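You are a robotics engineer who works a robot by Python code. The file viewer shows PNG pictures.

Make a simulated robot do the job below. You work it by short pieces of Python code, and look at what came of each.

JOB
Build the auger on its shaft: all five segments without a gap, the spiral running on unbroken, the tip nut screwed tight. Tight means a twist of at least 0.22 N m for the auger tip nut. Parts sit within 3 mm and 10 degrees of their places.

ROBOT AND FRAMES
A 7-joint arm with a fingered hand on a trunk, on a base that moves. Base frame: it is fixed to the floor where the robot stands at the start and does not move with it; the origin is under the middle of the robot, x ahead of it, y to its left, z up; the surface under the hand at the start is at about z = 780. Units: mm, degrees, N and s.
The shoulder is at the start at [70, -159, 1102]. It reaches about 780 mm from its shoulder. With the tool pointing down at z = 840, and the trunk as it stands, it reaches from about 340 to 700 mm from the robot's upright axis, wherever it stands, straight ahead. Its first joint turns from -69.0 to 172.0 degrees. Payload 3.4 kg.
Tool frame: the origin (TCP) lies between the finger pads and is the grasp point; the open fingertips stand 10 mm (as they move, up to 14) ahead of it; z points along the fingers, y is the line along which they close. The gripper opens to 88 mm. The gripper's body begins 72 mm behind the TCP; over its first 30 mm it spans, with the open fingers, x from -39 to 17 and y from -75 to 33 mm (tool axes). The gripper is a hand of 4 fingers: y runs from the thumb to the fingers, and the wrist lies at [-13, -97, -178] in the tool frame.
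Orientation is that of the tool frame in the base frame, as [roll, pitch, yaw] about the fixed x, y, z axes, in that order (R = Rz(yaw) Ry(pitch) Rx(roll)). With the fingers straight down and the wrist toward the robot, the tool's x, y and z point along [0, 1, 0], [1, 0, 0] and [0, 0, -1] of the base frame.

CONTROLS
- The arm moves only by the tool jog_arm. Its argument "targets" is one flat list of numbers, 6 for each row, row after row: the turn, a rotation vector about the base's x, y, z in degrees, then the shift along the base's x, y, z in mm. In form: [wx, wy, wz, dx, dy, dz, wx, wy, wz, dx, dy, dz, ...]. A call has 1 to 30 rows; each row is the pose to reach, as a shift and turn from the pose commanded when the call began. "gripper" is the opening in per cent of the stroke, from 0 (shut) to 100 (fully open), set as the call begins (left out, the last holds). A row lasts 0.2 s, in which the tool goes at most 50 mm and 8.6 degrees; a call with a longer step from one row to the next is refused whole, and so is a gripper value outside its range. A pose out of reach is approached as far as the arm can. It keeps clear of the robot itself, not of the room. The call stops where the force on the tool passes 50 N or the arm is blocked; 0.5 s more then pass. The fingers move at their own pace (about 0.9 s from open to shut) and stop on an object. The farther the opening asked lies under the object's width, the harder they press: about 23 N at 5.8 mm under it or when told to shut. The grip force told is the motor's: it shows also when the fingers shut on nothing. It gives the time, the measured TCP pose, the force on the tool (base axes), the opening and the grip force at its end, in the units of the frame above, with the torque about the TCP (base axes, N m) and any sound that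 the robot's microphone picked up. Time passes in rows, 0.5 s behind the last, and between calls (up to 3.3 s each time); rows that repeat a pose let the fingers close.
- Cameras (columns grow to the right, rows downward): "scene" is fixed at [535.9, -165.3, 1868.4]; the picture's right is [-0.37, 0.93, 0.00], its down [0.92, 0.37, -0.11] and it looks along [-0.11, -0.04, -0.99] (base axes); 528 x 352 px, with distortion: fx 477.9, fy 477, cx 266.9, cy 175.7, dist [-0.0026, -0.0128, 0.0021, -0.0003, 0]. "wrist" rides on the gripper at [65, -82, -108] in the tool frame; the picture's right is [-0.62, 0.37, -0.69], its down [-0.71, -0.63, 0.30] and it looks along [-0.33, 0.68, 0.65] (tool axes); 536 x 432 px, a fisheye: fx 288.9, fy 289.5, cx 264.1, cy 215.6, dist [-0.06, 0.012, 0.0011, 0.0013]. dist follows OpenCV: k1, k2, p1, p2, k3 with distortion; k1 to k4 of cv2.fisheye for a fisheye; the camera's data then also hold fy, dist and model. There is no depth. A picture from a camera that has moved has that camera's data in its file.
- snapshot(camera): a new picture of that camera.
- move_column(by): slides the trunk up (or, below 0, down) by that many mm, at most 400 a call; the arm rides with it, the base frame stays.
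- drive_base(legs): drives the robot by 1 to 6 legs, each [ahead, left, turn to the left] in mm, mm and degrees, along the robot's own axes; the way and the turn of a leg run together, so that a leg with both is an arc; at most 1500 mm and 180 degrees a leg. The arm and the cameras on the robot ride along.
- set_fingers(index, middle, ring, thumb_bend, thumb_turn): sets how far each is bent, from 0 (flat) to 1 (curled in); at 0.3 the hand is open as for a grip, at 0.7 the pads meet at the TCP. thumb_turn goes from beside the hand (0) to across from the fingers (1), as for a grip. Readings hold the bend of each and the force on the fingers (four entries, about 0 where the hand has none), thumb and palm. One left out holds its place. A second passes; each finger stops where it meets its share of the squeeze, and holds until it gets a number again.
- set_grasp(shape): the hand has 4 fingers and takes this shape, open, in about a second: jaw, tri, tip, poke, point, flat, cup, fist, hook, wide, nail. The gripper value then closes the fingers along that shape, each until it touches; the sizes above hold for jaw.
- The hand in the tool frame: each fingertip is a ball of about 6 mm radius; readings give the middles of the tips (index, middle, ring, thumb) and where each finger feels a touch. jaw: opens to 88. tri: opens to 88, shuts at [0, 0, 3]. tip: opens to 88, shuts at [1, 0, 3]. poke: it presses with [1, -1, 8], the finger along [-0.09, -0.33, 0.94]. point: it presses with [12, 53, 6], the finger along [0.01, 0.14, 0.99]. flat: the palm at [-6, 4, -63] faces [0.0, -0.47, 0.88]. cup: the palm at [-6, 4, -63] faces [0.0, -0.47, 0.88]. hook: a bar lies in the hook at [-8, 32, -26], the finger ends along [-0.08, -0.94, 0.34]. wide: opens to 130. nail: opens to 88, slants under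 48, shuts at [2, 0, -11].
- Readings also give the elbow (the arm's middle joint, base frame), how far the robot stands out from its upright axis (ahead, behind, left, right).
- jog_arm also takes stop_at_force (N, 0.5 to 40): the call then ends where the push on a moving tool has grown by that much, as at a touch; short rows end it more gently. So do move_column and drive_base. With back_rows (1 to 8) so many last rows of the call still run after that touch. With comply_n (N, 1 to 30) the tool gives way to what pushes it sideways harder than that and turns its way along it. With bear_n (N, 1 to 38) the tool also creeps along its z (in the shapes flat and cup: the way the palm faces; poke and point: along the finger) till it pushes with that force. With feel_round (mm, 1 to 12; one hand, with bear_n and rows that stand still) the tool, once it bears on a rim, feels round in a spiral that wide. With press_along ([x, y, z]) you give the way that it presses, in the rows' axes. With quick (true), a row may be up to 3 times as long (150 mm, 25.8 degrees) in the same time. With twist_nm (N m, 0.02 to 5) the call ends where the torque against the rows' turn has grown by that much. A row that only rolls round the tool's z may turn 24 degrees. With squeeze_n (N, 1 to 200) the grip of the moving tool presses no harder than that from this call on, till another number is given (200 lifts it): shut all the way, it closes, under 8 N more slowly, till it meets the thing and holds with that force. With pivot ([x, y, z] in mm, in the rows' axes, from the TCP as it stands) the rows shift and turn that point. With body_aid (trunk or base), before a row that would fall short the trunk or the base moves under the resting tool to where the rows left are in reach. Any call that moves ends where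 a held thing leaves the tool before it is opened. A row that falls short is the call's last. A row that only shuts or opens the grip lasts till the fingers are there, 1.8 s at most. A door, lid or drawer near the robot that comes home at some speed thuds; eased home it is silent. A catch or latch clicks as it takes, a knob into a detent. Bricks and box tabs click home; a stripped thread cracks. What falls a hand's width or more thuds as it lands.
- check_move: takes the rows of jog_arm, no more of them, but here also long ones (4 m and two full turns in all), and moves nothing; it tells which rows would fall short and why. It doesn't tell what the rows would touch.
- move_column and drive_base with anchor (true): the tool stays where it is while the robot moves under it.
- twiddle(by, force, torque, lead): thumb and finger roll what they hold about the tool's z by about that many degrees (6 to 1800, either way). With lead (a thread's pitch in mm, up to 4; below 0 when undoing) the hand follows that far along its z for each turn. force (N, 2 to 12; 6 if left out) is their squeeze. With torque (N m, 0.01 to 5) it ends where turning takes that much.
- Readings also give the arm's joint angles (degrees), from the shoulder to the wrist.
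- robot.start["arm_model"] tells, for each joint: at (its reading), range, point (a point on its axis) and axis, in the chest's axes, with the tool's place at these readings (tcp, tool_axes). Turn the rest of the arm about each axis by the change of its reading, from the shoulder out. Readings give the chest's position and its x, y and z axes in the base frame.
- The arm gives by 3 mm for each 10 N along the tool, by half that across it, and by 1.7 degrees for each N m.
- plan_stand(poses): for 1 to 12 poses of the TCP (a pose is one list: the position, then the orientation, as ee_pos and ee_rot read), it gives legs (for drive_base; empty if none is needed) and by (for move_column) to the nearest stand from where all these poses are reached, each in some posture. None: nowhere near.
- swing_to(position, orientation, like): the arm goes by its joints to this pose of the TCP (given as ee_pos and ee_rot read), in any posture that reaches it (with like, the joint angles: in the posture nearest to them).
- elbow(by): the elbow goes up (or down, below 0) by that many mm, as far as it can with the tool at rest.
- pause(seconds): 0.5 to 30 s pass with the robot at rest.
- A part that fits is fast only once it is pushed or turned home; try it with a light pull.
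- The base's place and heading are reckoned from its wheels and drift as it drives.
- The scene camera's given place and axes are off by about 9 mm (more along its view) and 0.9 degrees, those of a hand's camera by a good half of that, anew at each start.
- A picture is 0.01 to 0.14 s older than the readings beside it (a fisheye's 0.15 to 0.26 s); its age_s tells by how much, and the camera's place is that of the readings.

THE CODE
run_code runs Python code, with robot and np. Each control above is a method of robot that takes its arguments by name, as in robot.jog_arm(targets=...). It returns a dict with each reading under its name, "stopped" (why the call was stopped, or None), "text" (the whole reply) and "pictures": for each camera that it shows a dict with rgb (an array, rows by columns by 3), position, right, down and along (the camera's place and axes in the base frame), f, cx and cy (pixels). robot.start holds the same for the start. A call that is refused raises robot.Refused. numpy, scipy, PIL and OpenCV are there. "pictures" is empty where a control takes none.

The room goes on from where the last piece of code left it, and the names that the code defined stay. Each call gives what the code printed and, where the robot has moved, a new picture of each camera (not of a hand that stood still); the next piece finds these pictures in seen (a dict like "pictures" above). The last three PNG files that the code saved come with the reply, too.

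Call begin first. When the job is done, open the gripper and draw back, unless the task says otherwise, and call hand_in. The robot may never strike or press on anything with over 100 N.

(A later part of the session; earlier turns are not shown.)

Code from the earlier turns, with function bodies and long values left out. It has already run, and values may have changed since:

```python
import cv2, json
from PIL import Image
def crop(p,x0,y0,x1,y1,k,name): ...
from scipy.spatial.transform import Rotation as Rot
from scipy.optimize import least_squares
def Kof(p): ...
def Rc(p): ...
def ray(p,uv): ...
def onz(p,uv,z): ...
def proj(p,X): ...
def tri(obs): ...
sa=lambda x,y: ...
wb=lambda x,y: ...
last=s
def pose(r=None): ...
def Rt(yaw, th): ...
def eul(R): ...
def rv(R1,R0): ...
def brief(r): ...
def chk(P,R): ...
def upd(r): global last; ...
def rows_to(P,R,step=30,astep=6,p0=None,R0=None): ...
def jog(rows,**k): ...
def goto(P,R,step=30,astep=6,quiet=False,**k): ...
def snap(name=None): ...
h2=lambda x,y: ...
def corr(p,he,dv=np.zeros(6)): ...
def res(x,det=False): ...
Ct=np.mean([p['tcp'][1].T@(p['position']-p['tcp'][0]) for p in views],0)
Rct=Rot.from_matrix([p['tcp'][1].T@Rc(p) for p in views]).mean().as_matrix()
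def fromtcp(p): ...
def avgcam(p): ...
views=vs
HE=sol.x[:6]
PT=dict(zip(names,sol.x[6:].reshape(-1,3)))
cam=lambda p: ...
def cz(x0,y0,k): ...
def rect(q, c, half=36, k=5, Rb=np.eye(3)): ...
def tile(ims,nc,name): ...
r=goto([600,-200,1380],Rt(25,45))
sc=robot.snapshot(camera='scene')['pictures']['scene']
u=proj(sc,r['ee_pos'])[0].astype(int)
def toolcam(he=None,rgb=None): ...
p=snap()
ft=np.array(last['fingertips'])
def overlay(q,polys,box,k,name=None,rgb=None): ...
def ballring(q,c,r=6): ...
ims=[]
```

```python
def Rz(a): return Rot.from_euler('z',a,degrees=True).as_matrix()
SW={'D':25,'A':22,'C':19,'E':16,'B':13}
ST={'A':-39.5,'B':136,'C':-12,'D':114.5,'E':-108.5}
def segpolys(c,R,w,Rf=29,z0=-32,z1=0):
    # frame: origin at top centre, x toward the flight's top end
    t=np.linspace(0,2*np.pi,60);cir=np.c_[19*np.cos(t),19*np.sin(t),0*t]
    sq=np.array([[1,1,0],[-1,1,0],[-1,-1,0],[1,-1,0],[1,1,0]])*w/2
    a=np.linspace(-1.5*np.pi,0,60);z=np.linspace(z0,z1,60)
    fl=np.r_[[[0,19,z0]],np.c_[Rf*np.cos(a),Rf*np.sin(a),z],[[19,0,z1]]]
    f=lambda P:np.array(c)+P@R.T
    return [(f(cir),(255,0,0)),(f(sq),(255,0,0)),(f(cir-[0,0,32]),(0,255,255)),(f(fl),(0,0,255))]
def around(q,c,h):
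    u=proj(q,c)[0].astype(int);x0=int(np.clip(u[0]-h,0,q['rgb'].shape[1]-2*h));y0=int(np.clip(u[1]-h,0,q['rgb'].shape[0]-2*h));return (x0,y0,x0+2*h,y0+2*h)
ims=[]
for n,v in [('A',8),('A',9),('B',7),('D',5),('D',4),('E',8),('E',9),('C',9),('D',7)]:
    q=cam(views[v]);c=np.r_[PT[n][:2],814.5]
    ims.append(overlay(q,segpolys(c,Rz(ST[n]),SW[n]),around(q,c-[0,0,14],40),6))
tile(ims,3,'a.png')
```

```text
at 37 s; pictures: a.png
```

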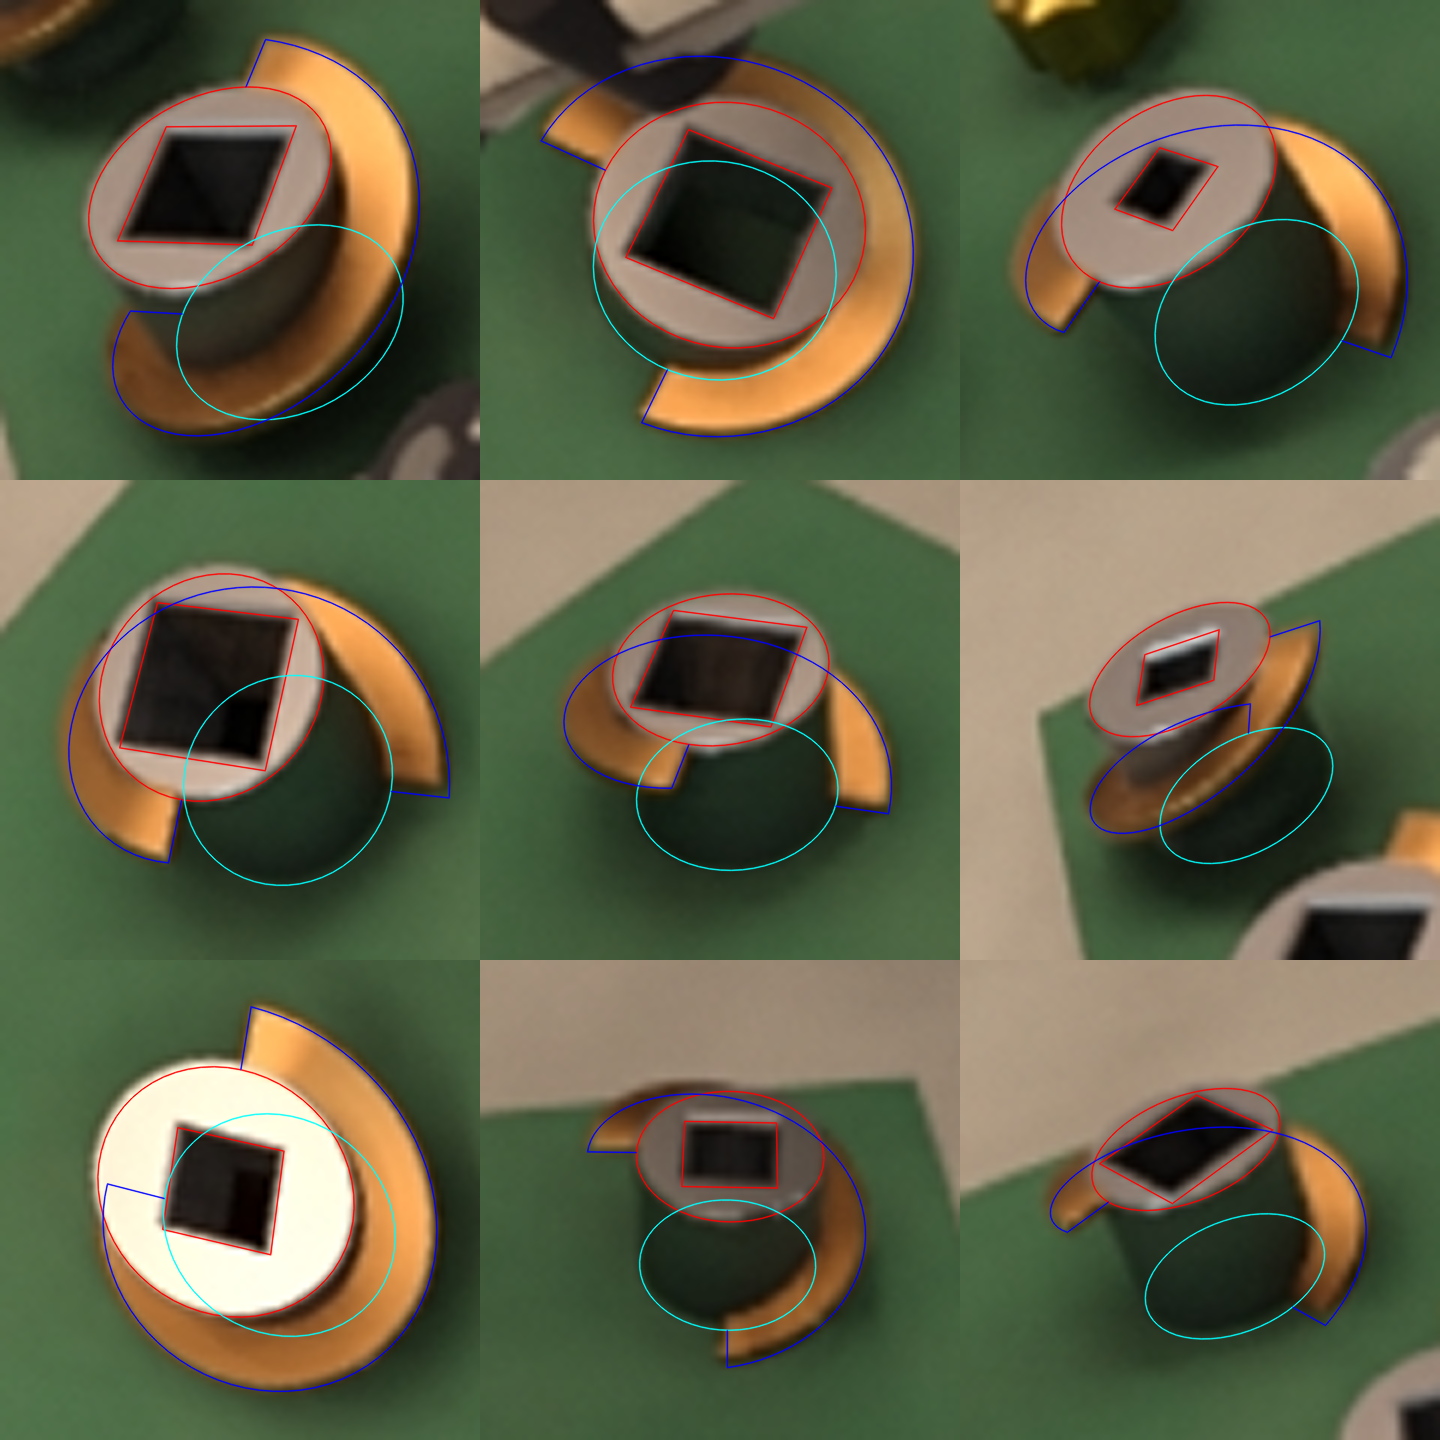

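```python
from scipy.ndimage import map_coordinates,gaussian_filter
def hubocc(Pl,ol,R=18.8,H=32):
    # local points, local camera: hidden by the hub?
    t=np.linspace(0.3,70,140)[None,:,None];d=ol-Pl;d/=np.linalg.norm(d,axis=1,keepdims=True)
    Q=Pl[:,None]+t*d[:,None];return ((np.hypot(Q[...,0],Q[...,1])<R)&(Q[...,2]<-0.05)&(Q[...,2]>-H)).any(1)
def segedges(w,ol,Rh=19,Rf=29,th=3):
    t=np.linspace(0,2*np.pi,72,endpoint=False)
    P=[np.c_[Rh*np.cos(t),Rh*np.sin(t),0*t]];T=[np.c_[-np.sin(t),np.cos(t),0*t]]
    for k in range(4):
        u=np.linspace(-.38,.38,9)*w;Rk=Rz(90*k)
        P.append(np.c_[0*u+w/2,u,0*u]@Rk.T);T.append(np.tile(Rk[:,1],(9,1)))
    a=np.linspace(-1.48*np.pi,-.03,70);z=(32-th)*a/(1.5*np.pi)
    Pf=np.c_[Rf*np.cos(a),Rf*np.sin(a),z];Tf=np.c_[-np.sin(a),np.cos(a),0*a+(32-th)/(1.5*np.pi*Rf)]
    near=((ol-Pf)[:,:2]*Pf[:,:2]).sum(1)>0
    Pf[near,2]-=th
    P.append(Pf);T.append(Tf)
    r_=np.linspace(20.5,28,6);P.append(np.c_[r_,0*r_,0*r_]);T.append(np.tile([1,0,0],(6,1)))
    return np.vstack(P),np.vstack(T).astype(float)
def findedge(q,uv,nv,S):
    if 'sm' not in q: q['sm']=gaussian_filter(q['rgb'].astype(float),(0.6,0.6,0))
    o=np.arange(-S-.5,S+.51,.25);pts=uv[:,None]+o[None,:,None]*nv[:,None]
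    I=np.stack([map_coordinates(q['sm'][...,c],[pts[...,1],pts[...,0]],order=1,mode='nearest') for c in range(3)],-1)
    g=np.linalg.norm(I[:,4:]-I[:,:-4],axis=-1);oo=o[2:-2]
    pk=np.zeros_like(g,bool);pk[:,1:-1]=(g[:,1:-1]>=g[:,2:])&(g[:,1:-1]>g[:,:-2])
    sc=np.where(pk,np.sqrt(g)*np.exp(-.5*(oo/(S*.8))**2),0);i=sc.argmax(1);n=np.arange(len(i));ok=sc[n,i]>0
    i=np.clip(i,1,g.shape[1]-2);a,b,c=g[n,i-1],g[n,i],g[n,i+1]
    off=oo[i]+.25*np.clip(.5*(a-c)/(a-2*b+c-1e-9),-.5,.5)
    return off,np.where(ok,np.clip((b-6)/20,0,1),0)
def fit(qs,model,x0,sig,Ss=(4,3,2,1.5,1.5),prior=None):
    # model(x,q)->(P,T,visible)
    x=np.array(x0,float);prior=x.copy() if prior is None else np.array(prior,float);sig=np.array(sig,float)
    for S in Ss:
        dat=[]
        for q in qs:
            P,T,vis=model(x,q,True);uv=proj(q,P);t=proj(q,P+.2*T)-uv;t/=np.linalg.norm(t,axis=1,keepdims=True);nv=np.c_[-t[:,1],t[:,0]]
            off,w=findedge(q,uv,nv,S);h,wd=q['rgb'].shape[:2]
            w=w*vis*(uv[:,0]>3)&1 if False else w*vis*((uv[:,0]>3)&(uv[:,0]<wd-4)&(uv[:,1]>3)&(uv[:,1]<h-4))
            if 'mask' in q: w=w*(q['mask'][np.clip(uv[:,1].astype(int),0,h-1),np.clip(uv[:,0].astype(int),0,wd-1)]==0)
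            dat.append((q,uv+off[:,None]*nv,nv,w))
        def rs(x): return np.concatenate([((proj(q,model(x,q,False)[0])-tg)*nv).sum(1)*w/.4 for q,tg,nv,w in dat]+[(x-prior)/sig])
        so=least_squares(rs,x,loss='cauchy',x_scale=np.minimum(sig,1),diff_step=None);x=so.x
    e=so.fun[:-len(x)];w=np.concatenate([d[3] for d in dat])
    return x,dict(n=int((w>.3).sum()),med=round(float(np.median(np.abs(e[w>.3]))*.4),2),sd=np.sqrt(np.diag(np.linalg.inv(so.jac.T@so.jac))))
def segmodel(w,R0=np.eye(3),dims=False):
    def m(x,q,vis):
        R=R0@Rot.from_rotvec([x[4],x[5],0],degrees=True).as_matrix()@Rz(x[3]);ol=R.T@(q['position']-x[:3])
        if vis: m.ol[id(q)]=ol
        P,T=segedges(x[8],m.ol[id(q)],x[6],x[7]) if dims else segedges(w,m.ol[id(q)],RH,RF)
        return x[:3]+P@R.T,T@R.T,(~hubocc(P,ol) if vis else None)
    m.ol={};return m
RH,RF=19,29
for n,v in [('A',4),('A',8),('A',9),('B',7),('B',9),('C',7),('D',4),('D',5),('D',6),('E',9),('E',4)]:
    x,i=fit([cam(views[v])],segmodel(0,dims=True),[*PT[n][:2],814.5,ST[n],0,0,19,29,SW[n]],[3,3,.1,5,.1,.1,1,1,1]);print(n,v,x,i['n'],i['med'])
```

```text
A 4 [ 521.98 -300.5   814.5   -41.16   -0.03   -0.03   19.18   28.32   22.1 ] 156 0.17
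A 8 [ 522.3  -301.21  814.49  -39.69    0.01   -0.     19.32   26.64   20.87] 156 0.28
A 9 [ 521.96 -301.85  814.5   -40.69   -0.05    0.04   19.33   28.63   22.04] 180 0.19
B 7 [ 514.83 -399.27  814.5   135.14    0.01   -1.54   19.25   28.65   11.8 ] 158 0.18
B 9 [ 513.78 -400.91  814.5   135.57   -0.01   -0.03   19.3    26.93   12.15] 151 0.24
C 7 [ 502.55 -495.94  814.5   -15.5    -1.12   -1.89   19.16   28.94   19.02] 151 0.22
D 4 [ 603.85 -475.12  814.5   114.88    0.     -1.08   19.12   28.84   24.39] 153 0.17
D 5 [ 604.71 -475.53  814.5   114.39   -0.     -2.08   19.08   28.98   24.5 ] 171 0.22
D 6 [ 604.38 -474.31  814.5   114.96    1.14   -1.43   19.02   29.01   24.98] 175 0.19
E 9 [ 615.61 -297.89  814.5  -110.4    -0.      0.01   19.19   28.5    15.98] 182 0.16
E 4 [ 615.25 -296.46  814.5  -109.61   -0.02   -0.01   19.23   26.46   15.36] 147 0.25
at 37 s; pictures: none, as the robot has not moved
```

```python
def fit(qs,model,x0,sig,Ss=(4,3,2,1.5,1.5),prior=None):
    x=np.array(x0,float);prior=x.copy() if prior is None else np.array(prior,float);sig=np.array(sig,float)
    for S in Ss:
        dat=[]
        for q in qs:
            P,T,vis=model(x,q,True);uv=proj(q,P);t=proj(q,P+.2*T)-uv;t/=np.linalg.norm(t,axis=1,keepdims=True);nv=np.c_[-t[:,1],t[:,0]]
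            off,w=findedge(q,uv,nv,S);h,wd=q['rgb'].shape[:2]
            w=w*vis*((uv[:,0]>3)&(uv[:,0]<wd-4)&(uv[:,1]>3)&(uv[:,1]<h-4))
            if 'mask' in q: w=w*(q['mask'][np.clip(uv[:,1].astype(int),0,h-1),np.clip(uv[:,0].astype(int),0,wd-1)]==0)
            dat.append((q,uv+off[:,None]*nv,nv,w))
        w=np.concatenate([d[3] for d in dat])
        rs=lambda x:np.concatenate([((proj(q,model(x,q,False)[0])-tg)*nv).sum(1) for q,tg,nv,_ in dat])
        for it in range(4):
            e=rs(x);J=np.array([(rs(x+1e-3*v)-e)/1e-3 for v in np.eye(len(x))]).T
            c=.3*S;W=w/(1+(e/c)**2)/.6**2
            Hh=J.T@(W[:,None]*J)+np.diag(1/sig**2);x=x-np.linalg.solve(Hh,J.T@(W*e)+(x-prior)/sig**2)
    e=rs(x)
    return x,dict(n=int((w>.3).sum()),med=round(float(np.median(np.abs(e[w>.3]))),2),sd=np.sqrt(np.diag(np.linalg.inv(Hh))))
RH,RF=19.1,28.9
SW={'D':24.8,'A':21.9,'C':18.8,'E':15.7,'B':12.4}
SP={}
for n,vv in dict(A=[4,8,9],B=[7,9],C=[7,9],D=[4,5,6],E=[4,8,9]).items():
    xs=[fit([cam(views[v])],segmodel(SW[n]),[*PT[n][:2],814.5,ST[n],0,0],[3,3,.05,5,.05,.05])[0] for v in vv]
    x=np.mean(xs,0);SP[n]=x[:3];ST[n]=x[3];print(n,x,np.std(xs,0))
TH=35
def grasp_pose(c,T,phf,ht=26,th=TH):
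    R=Rt(phf+180+T,th);mid=np.array([0,0,3.3])
    return np.array(c)-[0,0,32-ht]-R@mid,R
G,RG=grasp_pose(SP['D'],ST['D'],118);print(G,eul(RG))
r=goto([540,-380,1100],Rt(35,TH),step=40)
print(chk(G+[0,0,60],RG));print(chk(G,RG))
```

```text
A [ 522.19 -301.26  814.5   -40.45   -0.01   -0.01] [0.22 0.6  0.   0.68 0.   0.  ]
B [ 514.4  -400.11  814.5   135.93    0.     -0.01] [0.51 0.82 0.   0.21 0.   0.01]
C [ 501.75 -496.83  814.5   -19.1    -0.01   -0.01] [0.75 0.74 0.   3.99 0.   0.01]
D [ 604.4  -474.95  814.5   114.91    0.01   -0.01] [0.38 0.55 0.   0.14 0.   0.  ]
E [ 615.48 -297.16  814.5  -109.79   -0.01   -0.  ] [0.16 0.6  0.   0.75 0.01 0.  ]
[ 603.26 -476.46  811.21] [180.   -35.    52.91]
t 39.1 pos [538.6, -378.5, 1100.5] rot [180.0, -35.3, 34.8] F [0.3, -0.4, 0.2] T [-0.02, -0.01, -0.02] open 37.1 gf 0.0 stop None
every row is in reach
fingertips at the last pose, as now bent (base frame): [[628.0, -486.0, 873.0], [620.0, -495.0, 865.0], [573.0, -508.0, 898.0], [585.0, -461.0, 870.0]]
every row is in reach
fingertips at the last pose, as now bent (base frame): [[628.0, -486.0, 813.0], [620.0, -495.0, 805.0], [573.0, -508.0, 838.0], [585.0, -461.0, 810.0]]
at 39 s; pictures: scene, wrist
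```

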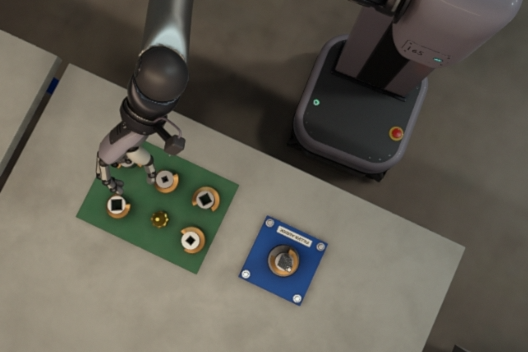

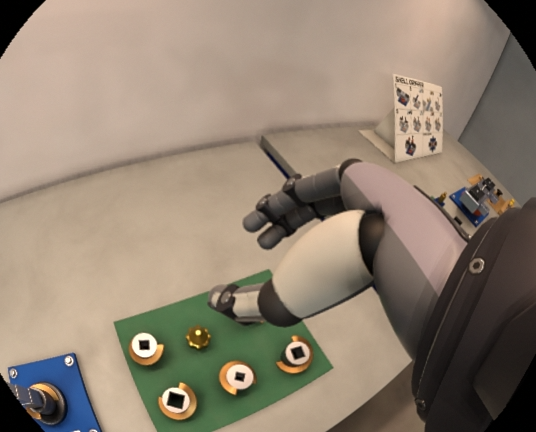

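```python
def settle(P,R,n=2,**k):
    for i in range(n):
        p0,R0=pose();row=np.r_[rv(R,R0),np.array(P)-p0]
        if np.linalg.norm(row[3:])<.6 and np.linalg.norm(row[:3])<.3: break
        jog([row,row],**k)
    brief(last)
r=goto(G+[0,0,100],RG,gripper=68)
r=goto(G+[0,0,30],RG,step=15);settle(G+[0,0,30],RG);print(last['joint angles'])
p=snap();q=cam(p)
x,i=fit([q],segmodel(SW['D']),[*SP['D'],ST['D'],0,0],[3,3,2,5,.2,.2]);print(x,i)
def segR(x,R0=np.eye(3)): return R0@Rot.from_rotvec([x[4],x[5],0],degrees=True).as_matrix()@Rz(x[3])
overlay(q,segpolys(x[:3],segR(x),SW['D'],z0=-29),around(q,x[:3],90),6,'a.png');
```

```text
t 41.5 pos [603.2, -478.3, 912.0] rot [-179.7, -35.1, 52.6] F [-0.3, -0.4, 0.2] T [0.0, 0.0, 0.0] open 61.1 gf 0.1 stop None
t 43.1 pos [603.3, -476.2, 841.1] rot [-180.0, -34.8, 52.8] F [-0.1, 0.3, -0.4] T [0.01, -0.04, -0.02] open 61.1 gf 0.0 stop None
t 43.1 pos [603.3, -476.2, 841.1] rot [-180.0, -34.8, 52.8] F [-0.1, 0.3, -0.4] T [0.01, -0.04, -0.02] open 61.1 gf 0.0 stop None
[84.6, 67.7, 70.3, 55.1, 131.8, 23.3, -167.5]
view 11
[ 603.42 -475.58  815.21  114.68    0.05   -0.08] {'n': 128, 'med': 0.33, 'sd': array([0.25, 0.11, 0.42, 0.39, 0.18, 0.17])}
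at 44 s; pictures: scene, wrist, a.png
```

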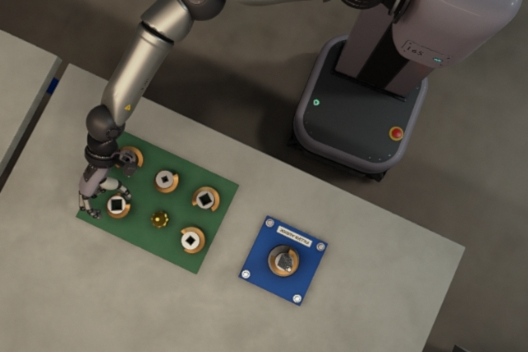

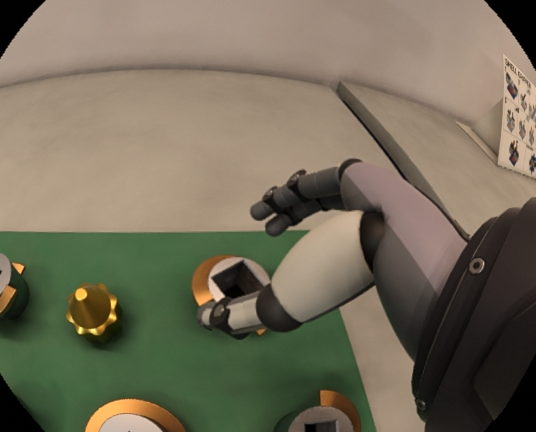

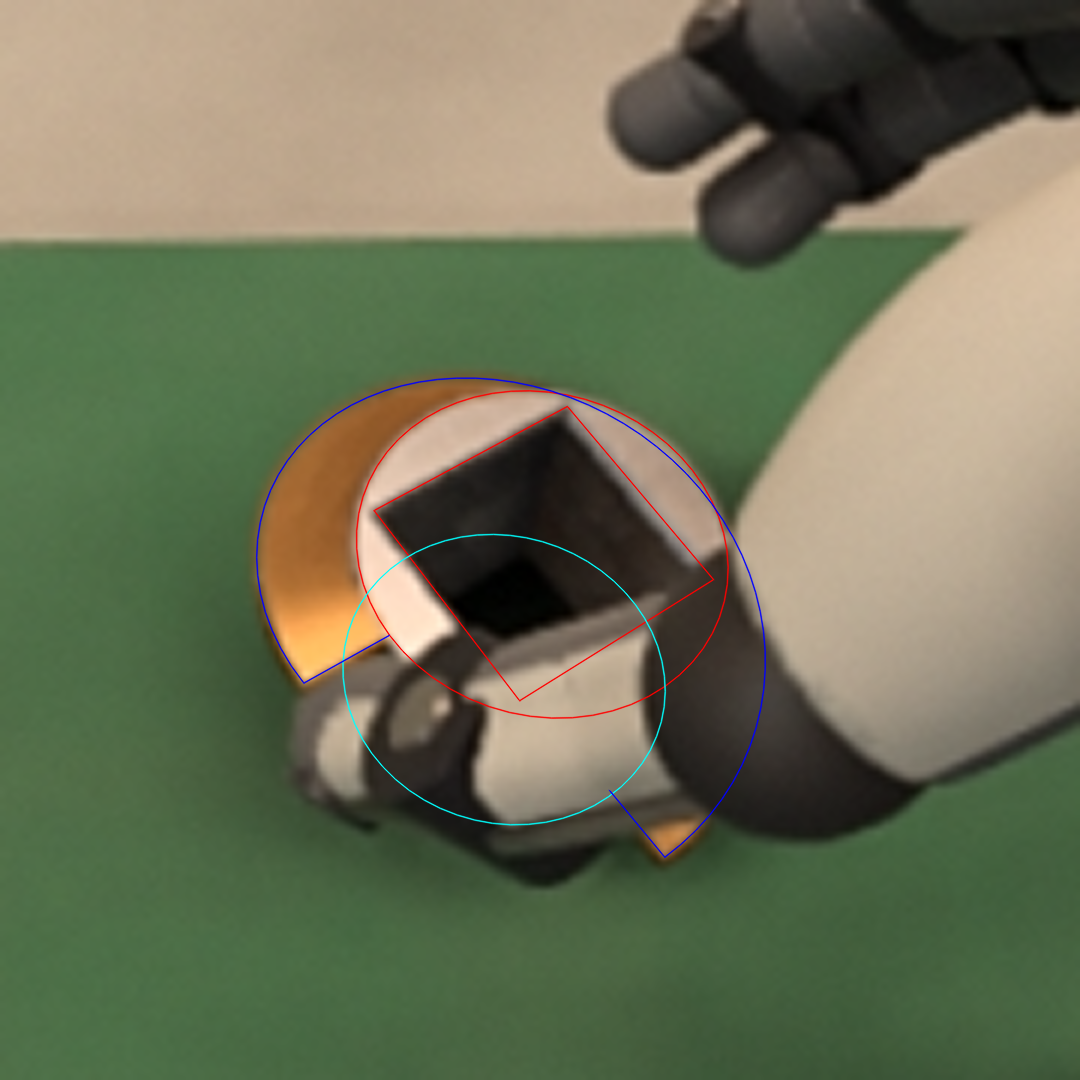

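```python
SP['D']=np.r_[603.7,-475.4,814.9]
G,RG=grasp_pose(SP['D'],114.8,118)
print(last['elbow'])
r=goto(G,RG,step=5,stop_at_force=4);print(last['joint angles'])
p=snap();q=cam(p)
x,i=fit([q],segmodel(SW['D']),[*SP['D'],ST['D'],0,0],[3,3,2,5,.2,.2]);print(x,i)
def tips_in(x,p,R0=np.eye(3)):
    P,R=p['tcp'];ft=P+np.array(last['fingertips'])@R.T;l=(ft-x[:3])@segR(x,R0)
    for nm,a in zip(('index','middle','ring','thumb'),l): print(nm,'r %.1f phi %.0f h %.1f'%(np.hypot(*a[:2]),(np.degrees(np.arctan2(a[1],a[0]))+270)%360,a[2]+32))
tips_in(x,p)
overlay(q,segpolys(x[:3],segR(x),SW['D'],z0=-29),around(q,x[:3],90),6,'a.png');
```

```text
[200.9, -405.4, 1082.8]
t 45.3 pos [603.2, -476.1, 812.1] rot [-179.9, -34.8, 52.8] F [0.0, 0.3, 0.0] T [-0.01, -0.02, 0.02] open 61.1 gf 0.0 stop None
[74.7, 65.6, 79.9, 51.0, 133.2, 22.8, -172.1]
view 12
[ 602.26 -474.72  815.55  114.38    0.04   -0.13] {'n': 119, 'med': 0.3, 'sd': array([0.22, 0.1 , 0.33, 0.32, 0.18, 0.18])}
index r 37.8 phi 129 h 29.1
middle r 38.1 phi 110 h 21.6
ring r 44.6 phi 21 h 54.4
thumb r 34.8 phi 296 h 25.8
at 46 s; pictures: scene, wrist, a.png
```

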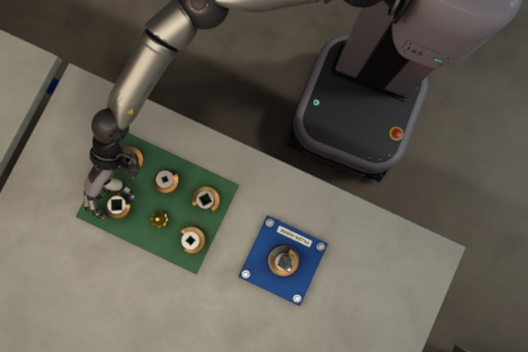

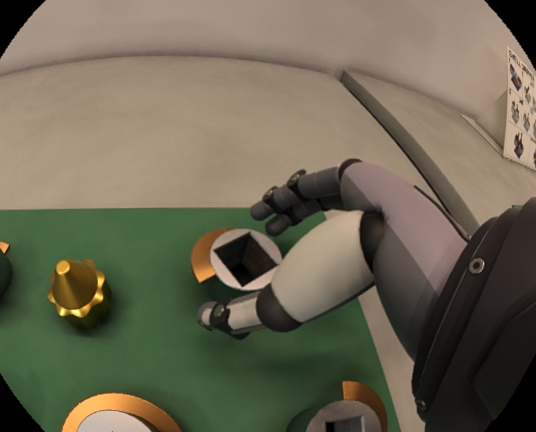

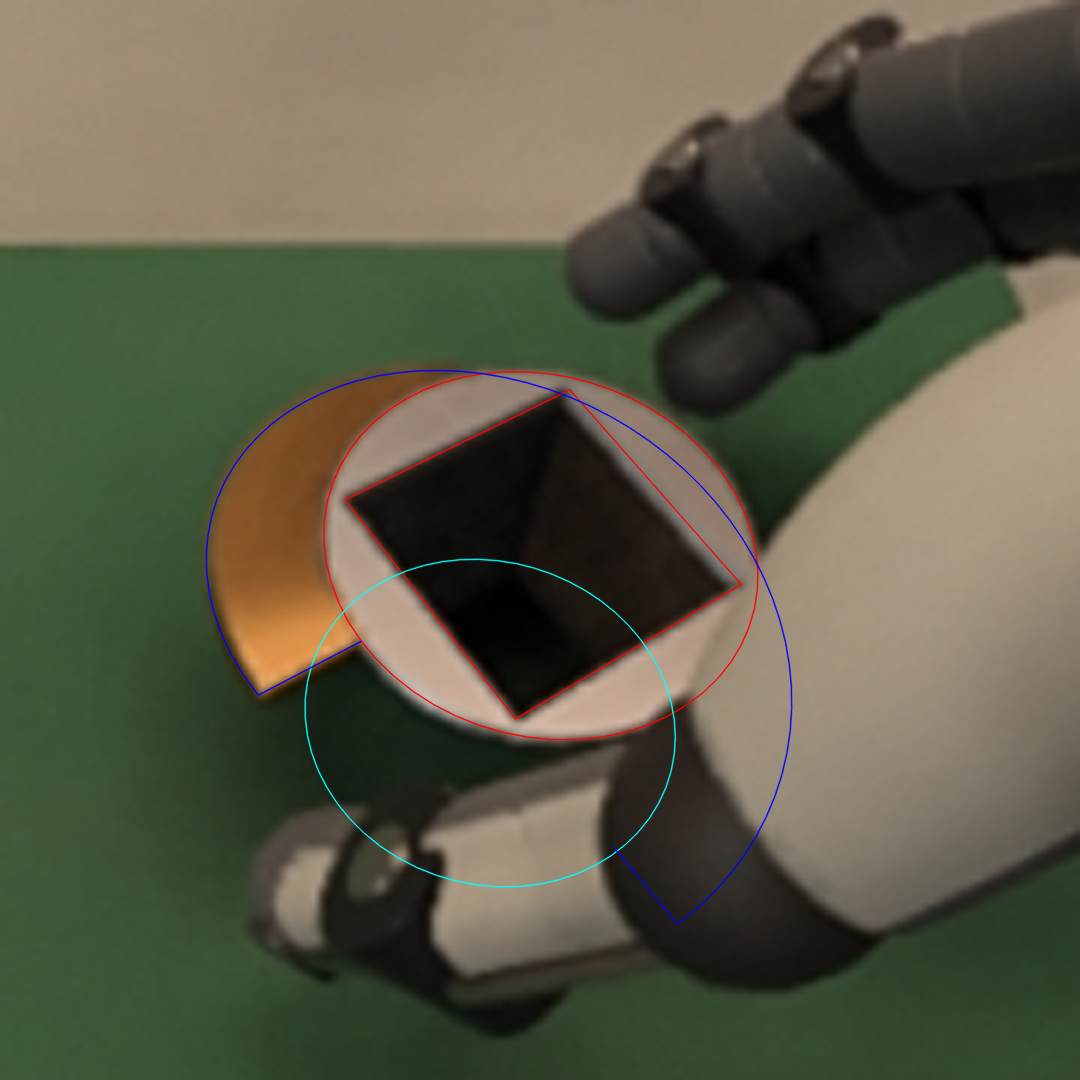

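```python
Z=np.zeros(6)
r=jog([Z]*3,gripper=52)
r=jog([Z]*6,gripper=0,squeeze_n=15);print(r['text'])
p=snap();q=cam(p)
x,i=fit([q],segmodel(SW['D']),[*x[:4],0,0],[3,3,2,5,3,3]);print(x,i)
tips_in(x,p)
overlay(q,segpolys(x[:3],segR(x),SW['D'],z0=-29),around(q,x[:3],90),6,'a.png');
```

```text
time: 49.0
ee_pos: [603.1, -476.3, 812.2]
ee_rot: [-180.0, -34.8, 52.7]
contact_force: [1.0, 0.0, 0.4]
mean force: [0.18, -0.26, 0.29]
ft_torque: [-0.03, 0.0, 0.06]
opening: 36.1
gripper_force: 10.6
shape: tri
bend: [0.57, 0.51, 1.0, 0.55, 1.0]
finger forces: [4.7, 4.7, 0.0, 0.0, 9.0, 0.0]
fingertips: [[7.7, 20.1, 2.7], [-6.2, 27.8, 3.4], [-21.5, -5.2, -52.7], [-0.2, -24.9, 3.7]]
touch: [[6.1, 16.7, 2.7], [-8.2, 26.6, 10.4], -, [-0.4, -21.2, 3.3]]
joint angles: [74.7, 65.6, 79.9, 51.0, 133.2, 22.7, -172.2]
elbow: [205.3, -399.5, 1060.3]
joints allow a turn about the tool's z of: [0.0, 0.0]
trunk travel left (down, up): [-725.0, 115.0]
robot x, y, heading: [-1.0, 1.0, 0.1]
stands out: [639.0, 225.0, 226.0, 560.0]
chest position: [0.3, -1.2, 1101.5]
chest axes: [[1.0, 0.0, -0.0005], [0.0, 1.0, 0.002], [0.0005, -0.002, 1.0]]
view 13
[ 601.98 -474.56  815.29  115.12    0.86   -1.17] {'n': 115, 'med': 0.22, 'sd': array([0.26, 0.11, 0.41, 0.34, 0.42, 0.38])}
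index r 23.2 phi 136 h 30.8
middle r 30.0 phi 110 h 22.5
ring r 48.2 phi 25 h 63.0
thumb r 23.0 phi 295 h 25.9
at 50 s; pictures: scene, wrist, a.png
```

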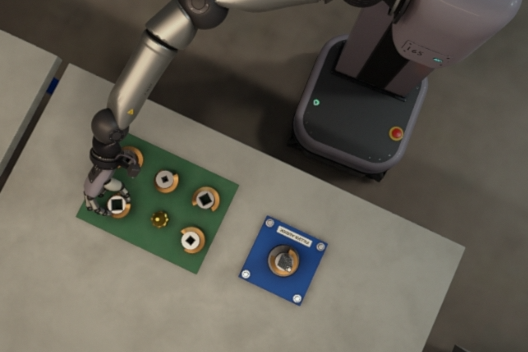

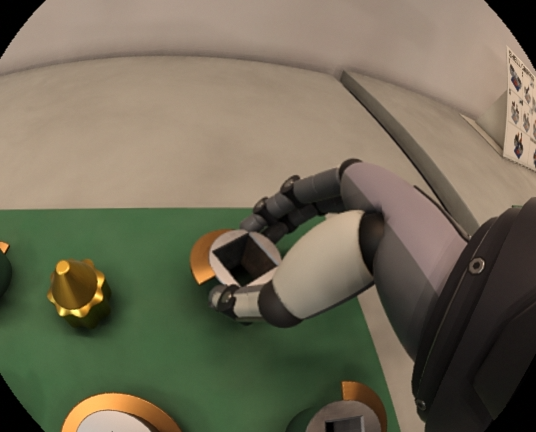

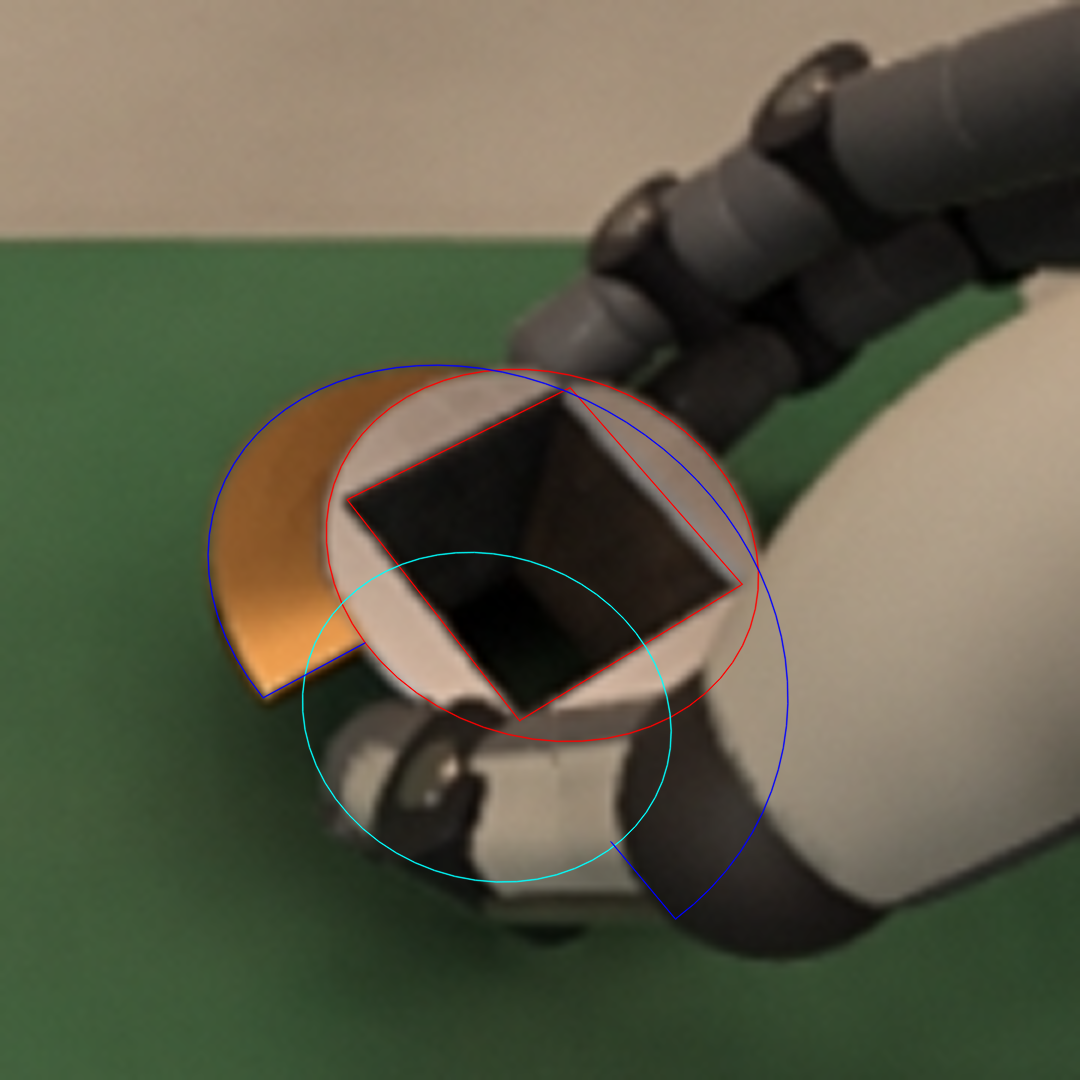

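```python
def inhand(n,x0,R0,show='a.png',sig=[3,3,3,5,5,5]):
    # x0,R0: top centre and rotation in the tool frame
    p=snap();q=toolcam(rgb=p['rgb'])
    x,i=fit([q],segmodel(SW[n],R0),[*x0,0,0,0],sig,Ss=(6,4,3,2,1.5,1.5));R=segR(x,R0)
    P,Rw=p['tcp'];Rs=Rw@R
    print('inhand',x[:3],'d',x[3:],'n',i['n'],i['med'],'| world',P+Rw@x[:3],'axis(deg)',np.degrees(Rs[:2,2]),'T %.1f'%np.degrees(np.arctan2(Rs[1,0],Rs[0,0])))
    if show: overlay(q,segpolys(x[:3],R,SW[n],z0=-29),around(q,x[:3],80),6,show)
    return x[:3],R
def fing(): print('ff',last['finger forces'],'tips',last['fingertips'],'touch',last.get('touch'))
P,R=p['tcp'];hc,hR=R.T@(x[:3]-P),R.T@Rz(x[3])
hc,hR=inhand('D',hc,hR,None);hc0,hR0=hc,hR
r=jog([[0,0,0,0,0,d] for d in (3,6,10,15,20,20,20)]);brief(r);fing();print(r['mean force'])
hc,hR=inhand('D',hc,hR)
```

```text
view 14
inhand [ 2.94 -1.66 -2.34] d [-0.01 -1.43 -0.2 ] n 113 0.23 | world [ 602.43 -474.44  815.8 ] axis(deg) [-1.21 -0.79] T 115.1
t 51.5 pos [602.5, -476.4, 830.8] rot [-179.9, -34.8, 52.7] F [0.0, -0.2, -1.6] T [0.01, -0.02, 0.02] open 30.8 gf 15.2 stop None
ff [8.2, 5.1, 0.0, 0.0, 13.5, 0.0] tips [[7.3, 21.2, 4.0], [-7.2, 21.7, 3.2], [-20.8, -4.3, -54.5], [0.1, -22.8, 3.2]] touch [[6.4, 18.0, 2.6], [-5.7, 19.3, 2.6], None, [0.0, -19.6, 2.3]]
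[0.25, -0.09, -2.07]
view 15
inhand [ 1.62  0.02 -1.91] d [-2.93 -2.94 -2.12] n 117 0.25 | world [ 602.67 -476.42  833.39] axis(deg) [-2.9  -4.01] T 112.3
at 52 s; pictures: scene, wrist, a.png
```

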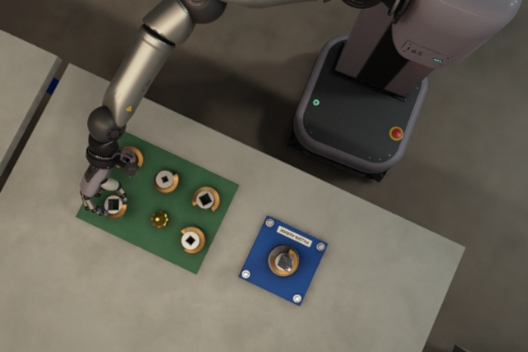

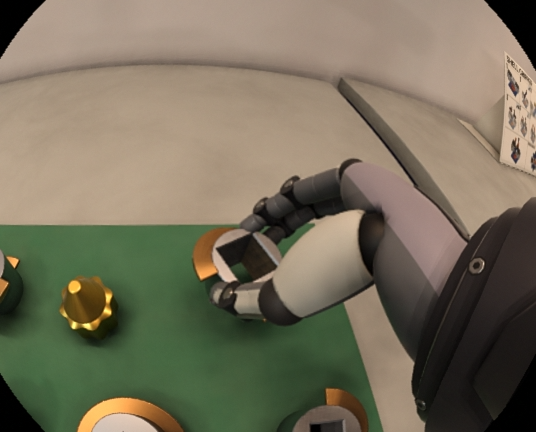

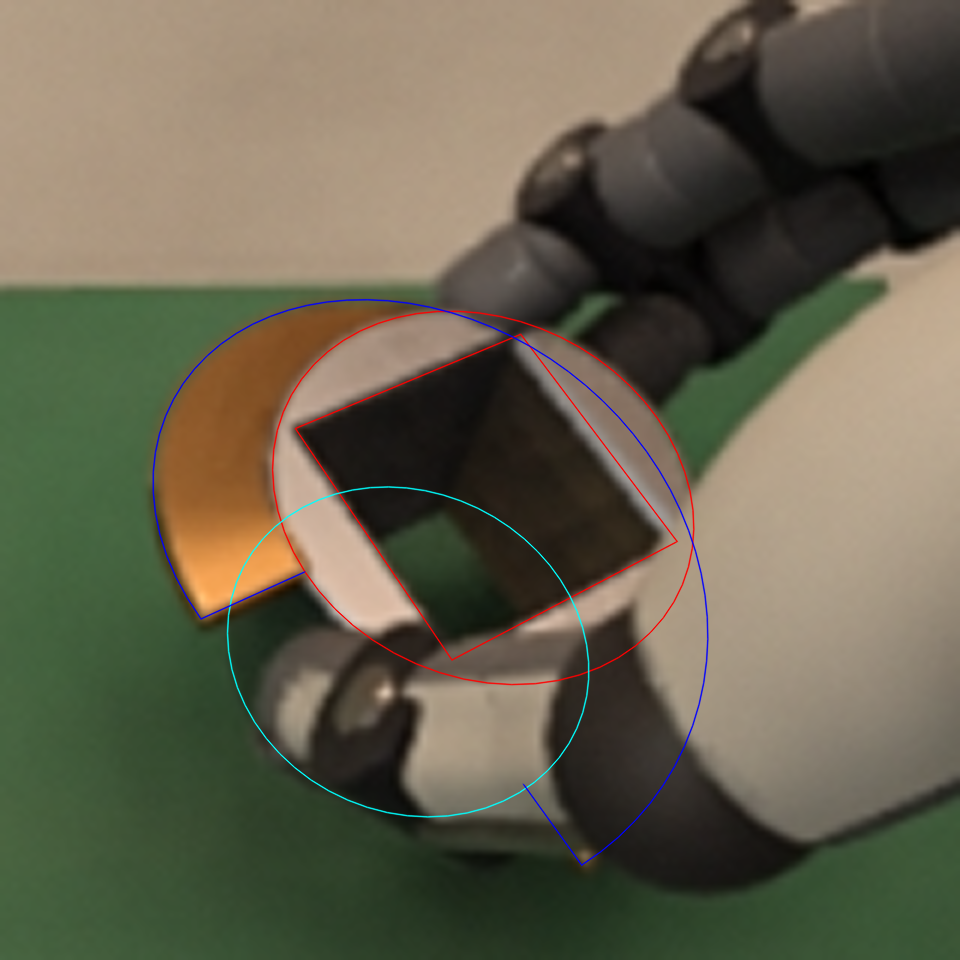

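```python
CH=1.0
def boreedges(wi,ol,zb=-31.0):
    P=[];T=[]
    for k in range(4):
        Rk=Rz(90*k);u=np.linspace(-.45,.45,20)*wi
        if ol@Rk[:,0]<wi/2:
            P.append(np.c_[0*u+wi/2,u,0*u+zb]@Rk.T);T.append(np.tile(Rk[:,1],(20,1)))
            P.append(np.c_[0*u+wi/2,u,0*u-CH][2:-2:2]@Rk.T);T.append(np.tile(Rk[:,1],(8,1)))
        if ol@Rk[:,0]<wi/2 and ol@Rk[:,1]<wi/2:
            z=np.linspace(-30,-2,20);P.append(np.c_[0*z+wi/2,0*z+wi/2,z]@Rk.T);T.append(np.tile([0,0,1.],(20,1)))
    P=np.vstack(P);T=np.vstack(T);d=ol-P;Q=P+d*((-.3-P[:,2:3])/d[:,2:3])
    return P,T,(np.abs(Q[:,:2]).max(1)<wi/2+.2)|(P[:,2]>-1.1)
def handmask(q):
    # thumb and its base, from the thumb tip reading
    ft=np.array(last['fingertips']);u=proj(toolcam(),ft[3])[0];m=np.zeros((432,536),np.uint8)
    cv2.circle(m,(int(u[0]),int(u[1])),16,1,-1);cv2.line(m,(int(u[0]+8),int(u[1])),(280,303),1,36)
    cv2.fillPoly(m,[np.array([[268,290],[270,272],[285,250],[305,228],[330,212],[536,150],[536,432],[300,330],[258,315],[256,295]])],1)
    return m
def segmodel(w,R0=np.eye(3),dims=False,inner=True):
    def m(x,q,vis):
        R=segR(x,R0);ol=R.T@(q['position']-x[:3])
        if vis: m.ol[id(q)]=ol
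        ol=m.ol[id(q)];ww,wi=(x[6],x[7]) if dims else (w,w-2*CH)
        P,T=segedges(ww,ol,RH,RF);v=None
        if vis:
            v=~hubocc(P,ol)
            for k in range(4):
                if ol@Rz(90*k)[:,0]<0: v[72+9*k:81+9*k]=False
        P2,T2,v2=boreedges(wi,ol) if vis else boreedges_fixed(m,q,wi,ol)
        if vis: v=np.r_[v,v2]
        P=np.r_[P,P2];T=np.r_[T,T2]
        return x[:3]+P@R.T,T@R.T,v
    m.ol={};return m
def boreedges_fixed(m,q,wi,ol): return boreedges(wi,ol)
def edgeplot(q,model,x,box,k,name=None):
    P,T,v=model(x,q,True);uv=proj(q,P)
    if 'mask' in q: v=v&(q['mask'][np.clip(uv[:,1].astype(int),0,431),np.clip(uv[:,0].astype(int),0,535)]==0)
    g=(255*(q['rgb']/255.)**.7).astype(np.uint8);im=overlay(q,[],box,k,rgb=g)
    for a in ((uv[v]-box[:2]+.5)*k-.5): cv2.circle(im,(int(round(a[0])),int(round(a[1]))),1,(255,0,0),-1)
    if name: Image.fromarray(im).save(name)
    return im
ims=[]
for v,c0,R0 in ((12,hc0,hR0),(15,hc,hR)):
    q=toolcam(rgb=views[v]['rgb']);q['mask']=handmask(q)
    m=segmodel(0,R0,dims=True);x,i=fit([q],m,[*c0,0,0,0,24.8,22.8],[3,3,3,5,5,5,1,1],Ss=(5,4,3,2,1.5,1.5));Rs=views[v]['tcp'][1]@segR(x,R0)
    print(x,i,np.degrees(Rs[:2,2]));ims.append(edgeplot(q,m,x,np.array([185,215,300,320]),7))
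tile(ims,2,'a.png')
```

```text
[ 2.53 -0.33 -1.88 -0.64  0.14  0.11 25.37 23.59] {'n': 101, 'med': 0.25, 'sd': array([0.19, 0.38, 0.47, 0.37, 0.42, 0.4 , 0.31, 0.32])} [-1.14 -0.63]
[ 1.6   0.09 -1.94  0.02  0.4  -0.12 25.24 23.51] {'n': 111, 'med': 0.2, 'sd': array([0.15, 0.31, 0.38, 0.35, 0.31, 0.34, 0.29, 0.27])} [-2.48 -3.96]
at 52 s; pictures: a.png
```

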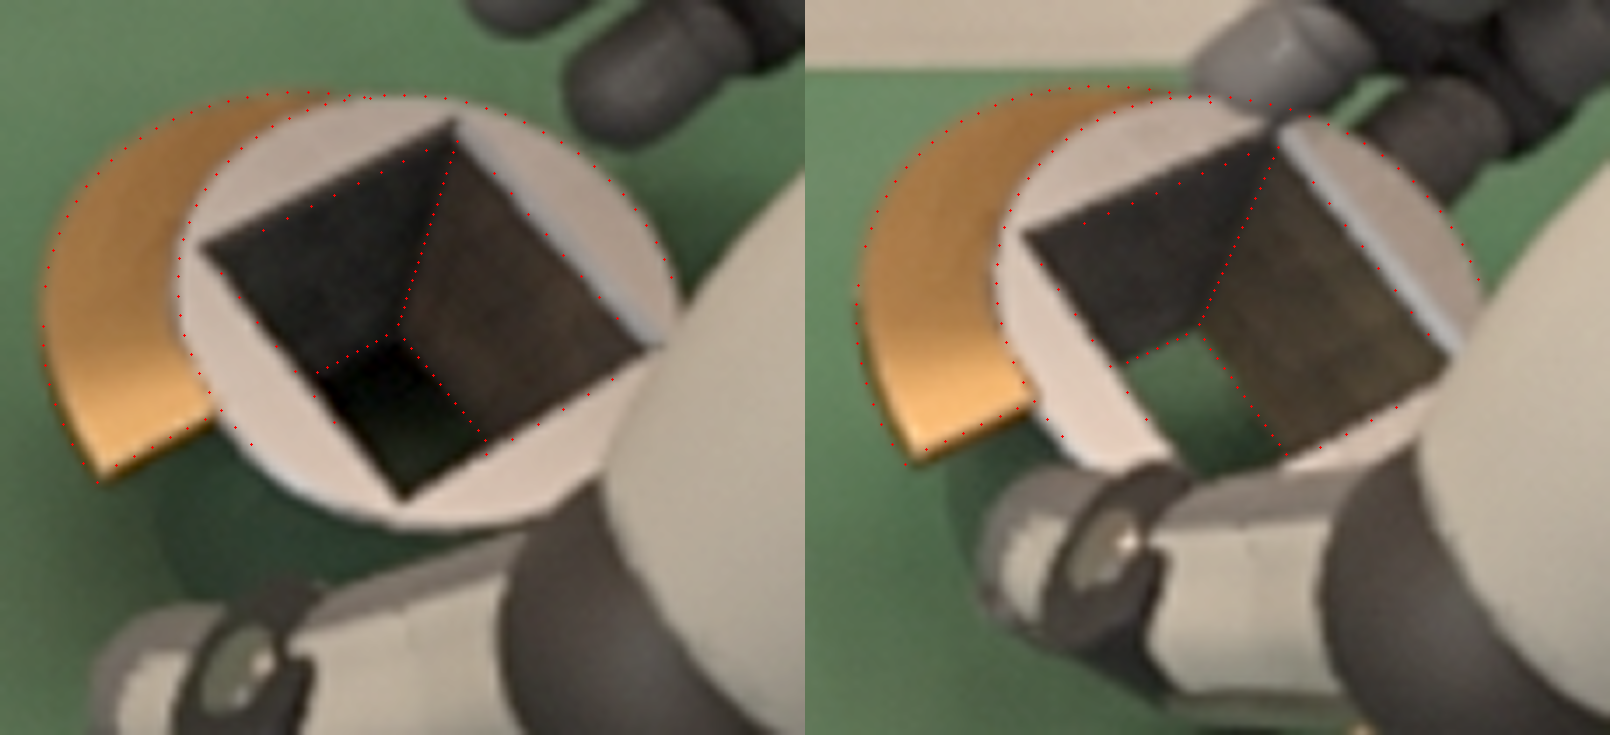

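```python
def shaftmodel(first=0,dims=False):
    # x: cx,cy,ztop of starter hub,angle[,w0,dw]
    def m(x,q,vis):
        R=Rz(x[3]);c=np.array(x[:3]);ol=R.T@(q['position']-c)
        if vis: m.ol[id(q)]=ol
        ol=m.ol[id(q)];w0,dw=(x[4],x[5]) if dims else (W1,DW);P=[];T=[]
        for j in range(first,5):
            w=(w0-dw*j)/2;z=np.linspace(32*j+6,32*j+27,8)
            for k in range(4):
                Rk=Rz(90*k);a=ol@Rk[:,0]>w;b=ol@Rk[:,1]>w
                if a or b: P.append(np.c_[0*z+w,0*z+w,z]@Rk.T);T.append(np.tile([0,0,1.],(8,1)))
                if ol@Rk[:,0]>40:
                    u=np.linspace(-.7,.7,5)*w;P.append(np.c_[0*u+w,u,0*u+32*j+ZC]@Rk.T);T.append(np.tile(Rk[:,1],(5,1)))
        e=np.array([-ol[1],ol[0],0]);e/=np.linalg.norm(e);z=np.linspace(163,173,6)
        for sg in(1,-1): P.append(sg*RS*e+np.outer(z,[0,0,1]));T.append(np.tile([0,0,1.],(6,1)))
        P=np.vstack(P);T=np.vstack(T)
        return c+P@R.T,T@R.T,np.ones(len(P),bool)
    m.ol={};return m
W1,DW,ZC,RS=22,3,29.5,3
ims=[]
qs=[cam(views[v]) for v in(0,2,3)]
m=shaftmodel(dims=True);x,i=fit(qs,m,[582,-93.6,832,-3.3,22,3],[2,2,2,2,2,.5],Ss=(3,2,1.5,1.5));print(x,i)
for q in qs:
    print(fit([q],m,x,[2,2,.2,2,.05,.01],Ss=(2,1.5,1.5))[0])
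    ims.append(edgeplot(q,m,x,np.array(around(q,[582,-93,915],125)),3))
for v in(0,2,3):
    q=cam(views[v]);c=x[:3];ims.append(cv2.resize(overlay(q,segpolys(c,Rz(180+x[3]),22,z0=-29),around(q,c-[0,0,14],40),9),(750,750)))
tile(ims,3,'a.png');SH=x
```

```text
[581.72 -93.37 832.51  -3.42  22.6    2.92] {'n': 416, 'med': 0.31, 'sd': array([0.13, 0.05, 0.14, 0.39, 0.14, 0.05])}
[581.6  -93.92 832.52  -3.89  22.59   2.92]
[581.93 -92.9  832.44  -1.61  22.61   2.92]
[582.99 -92.95 832.4   -3.72  22.61   2.92]
at 52 s; pictures: none, as the robot has not moved
```

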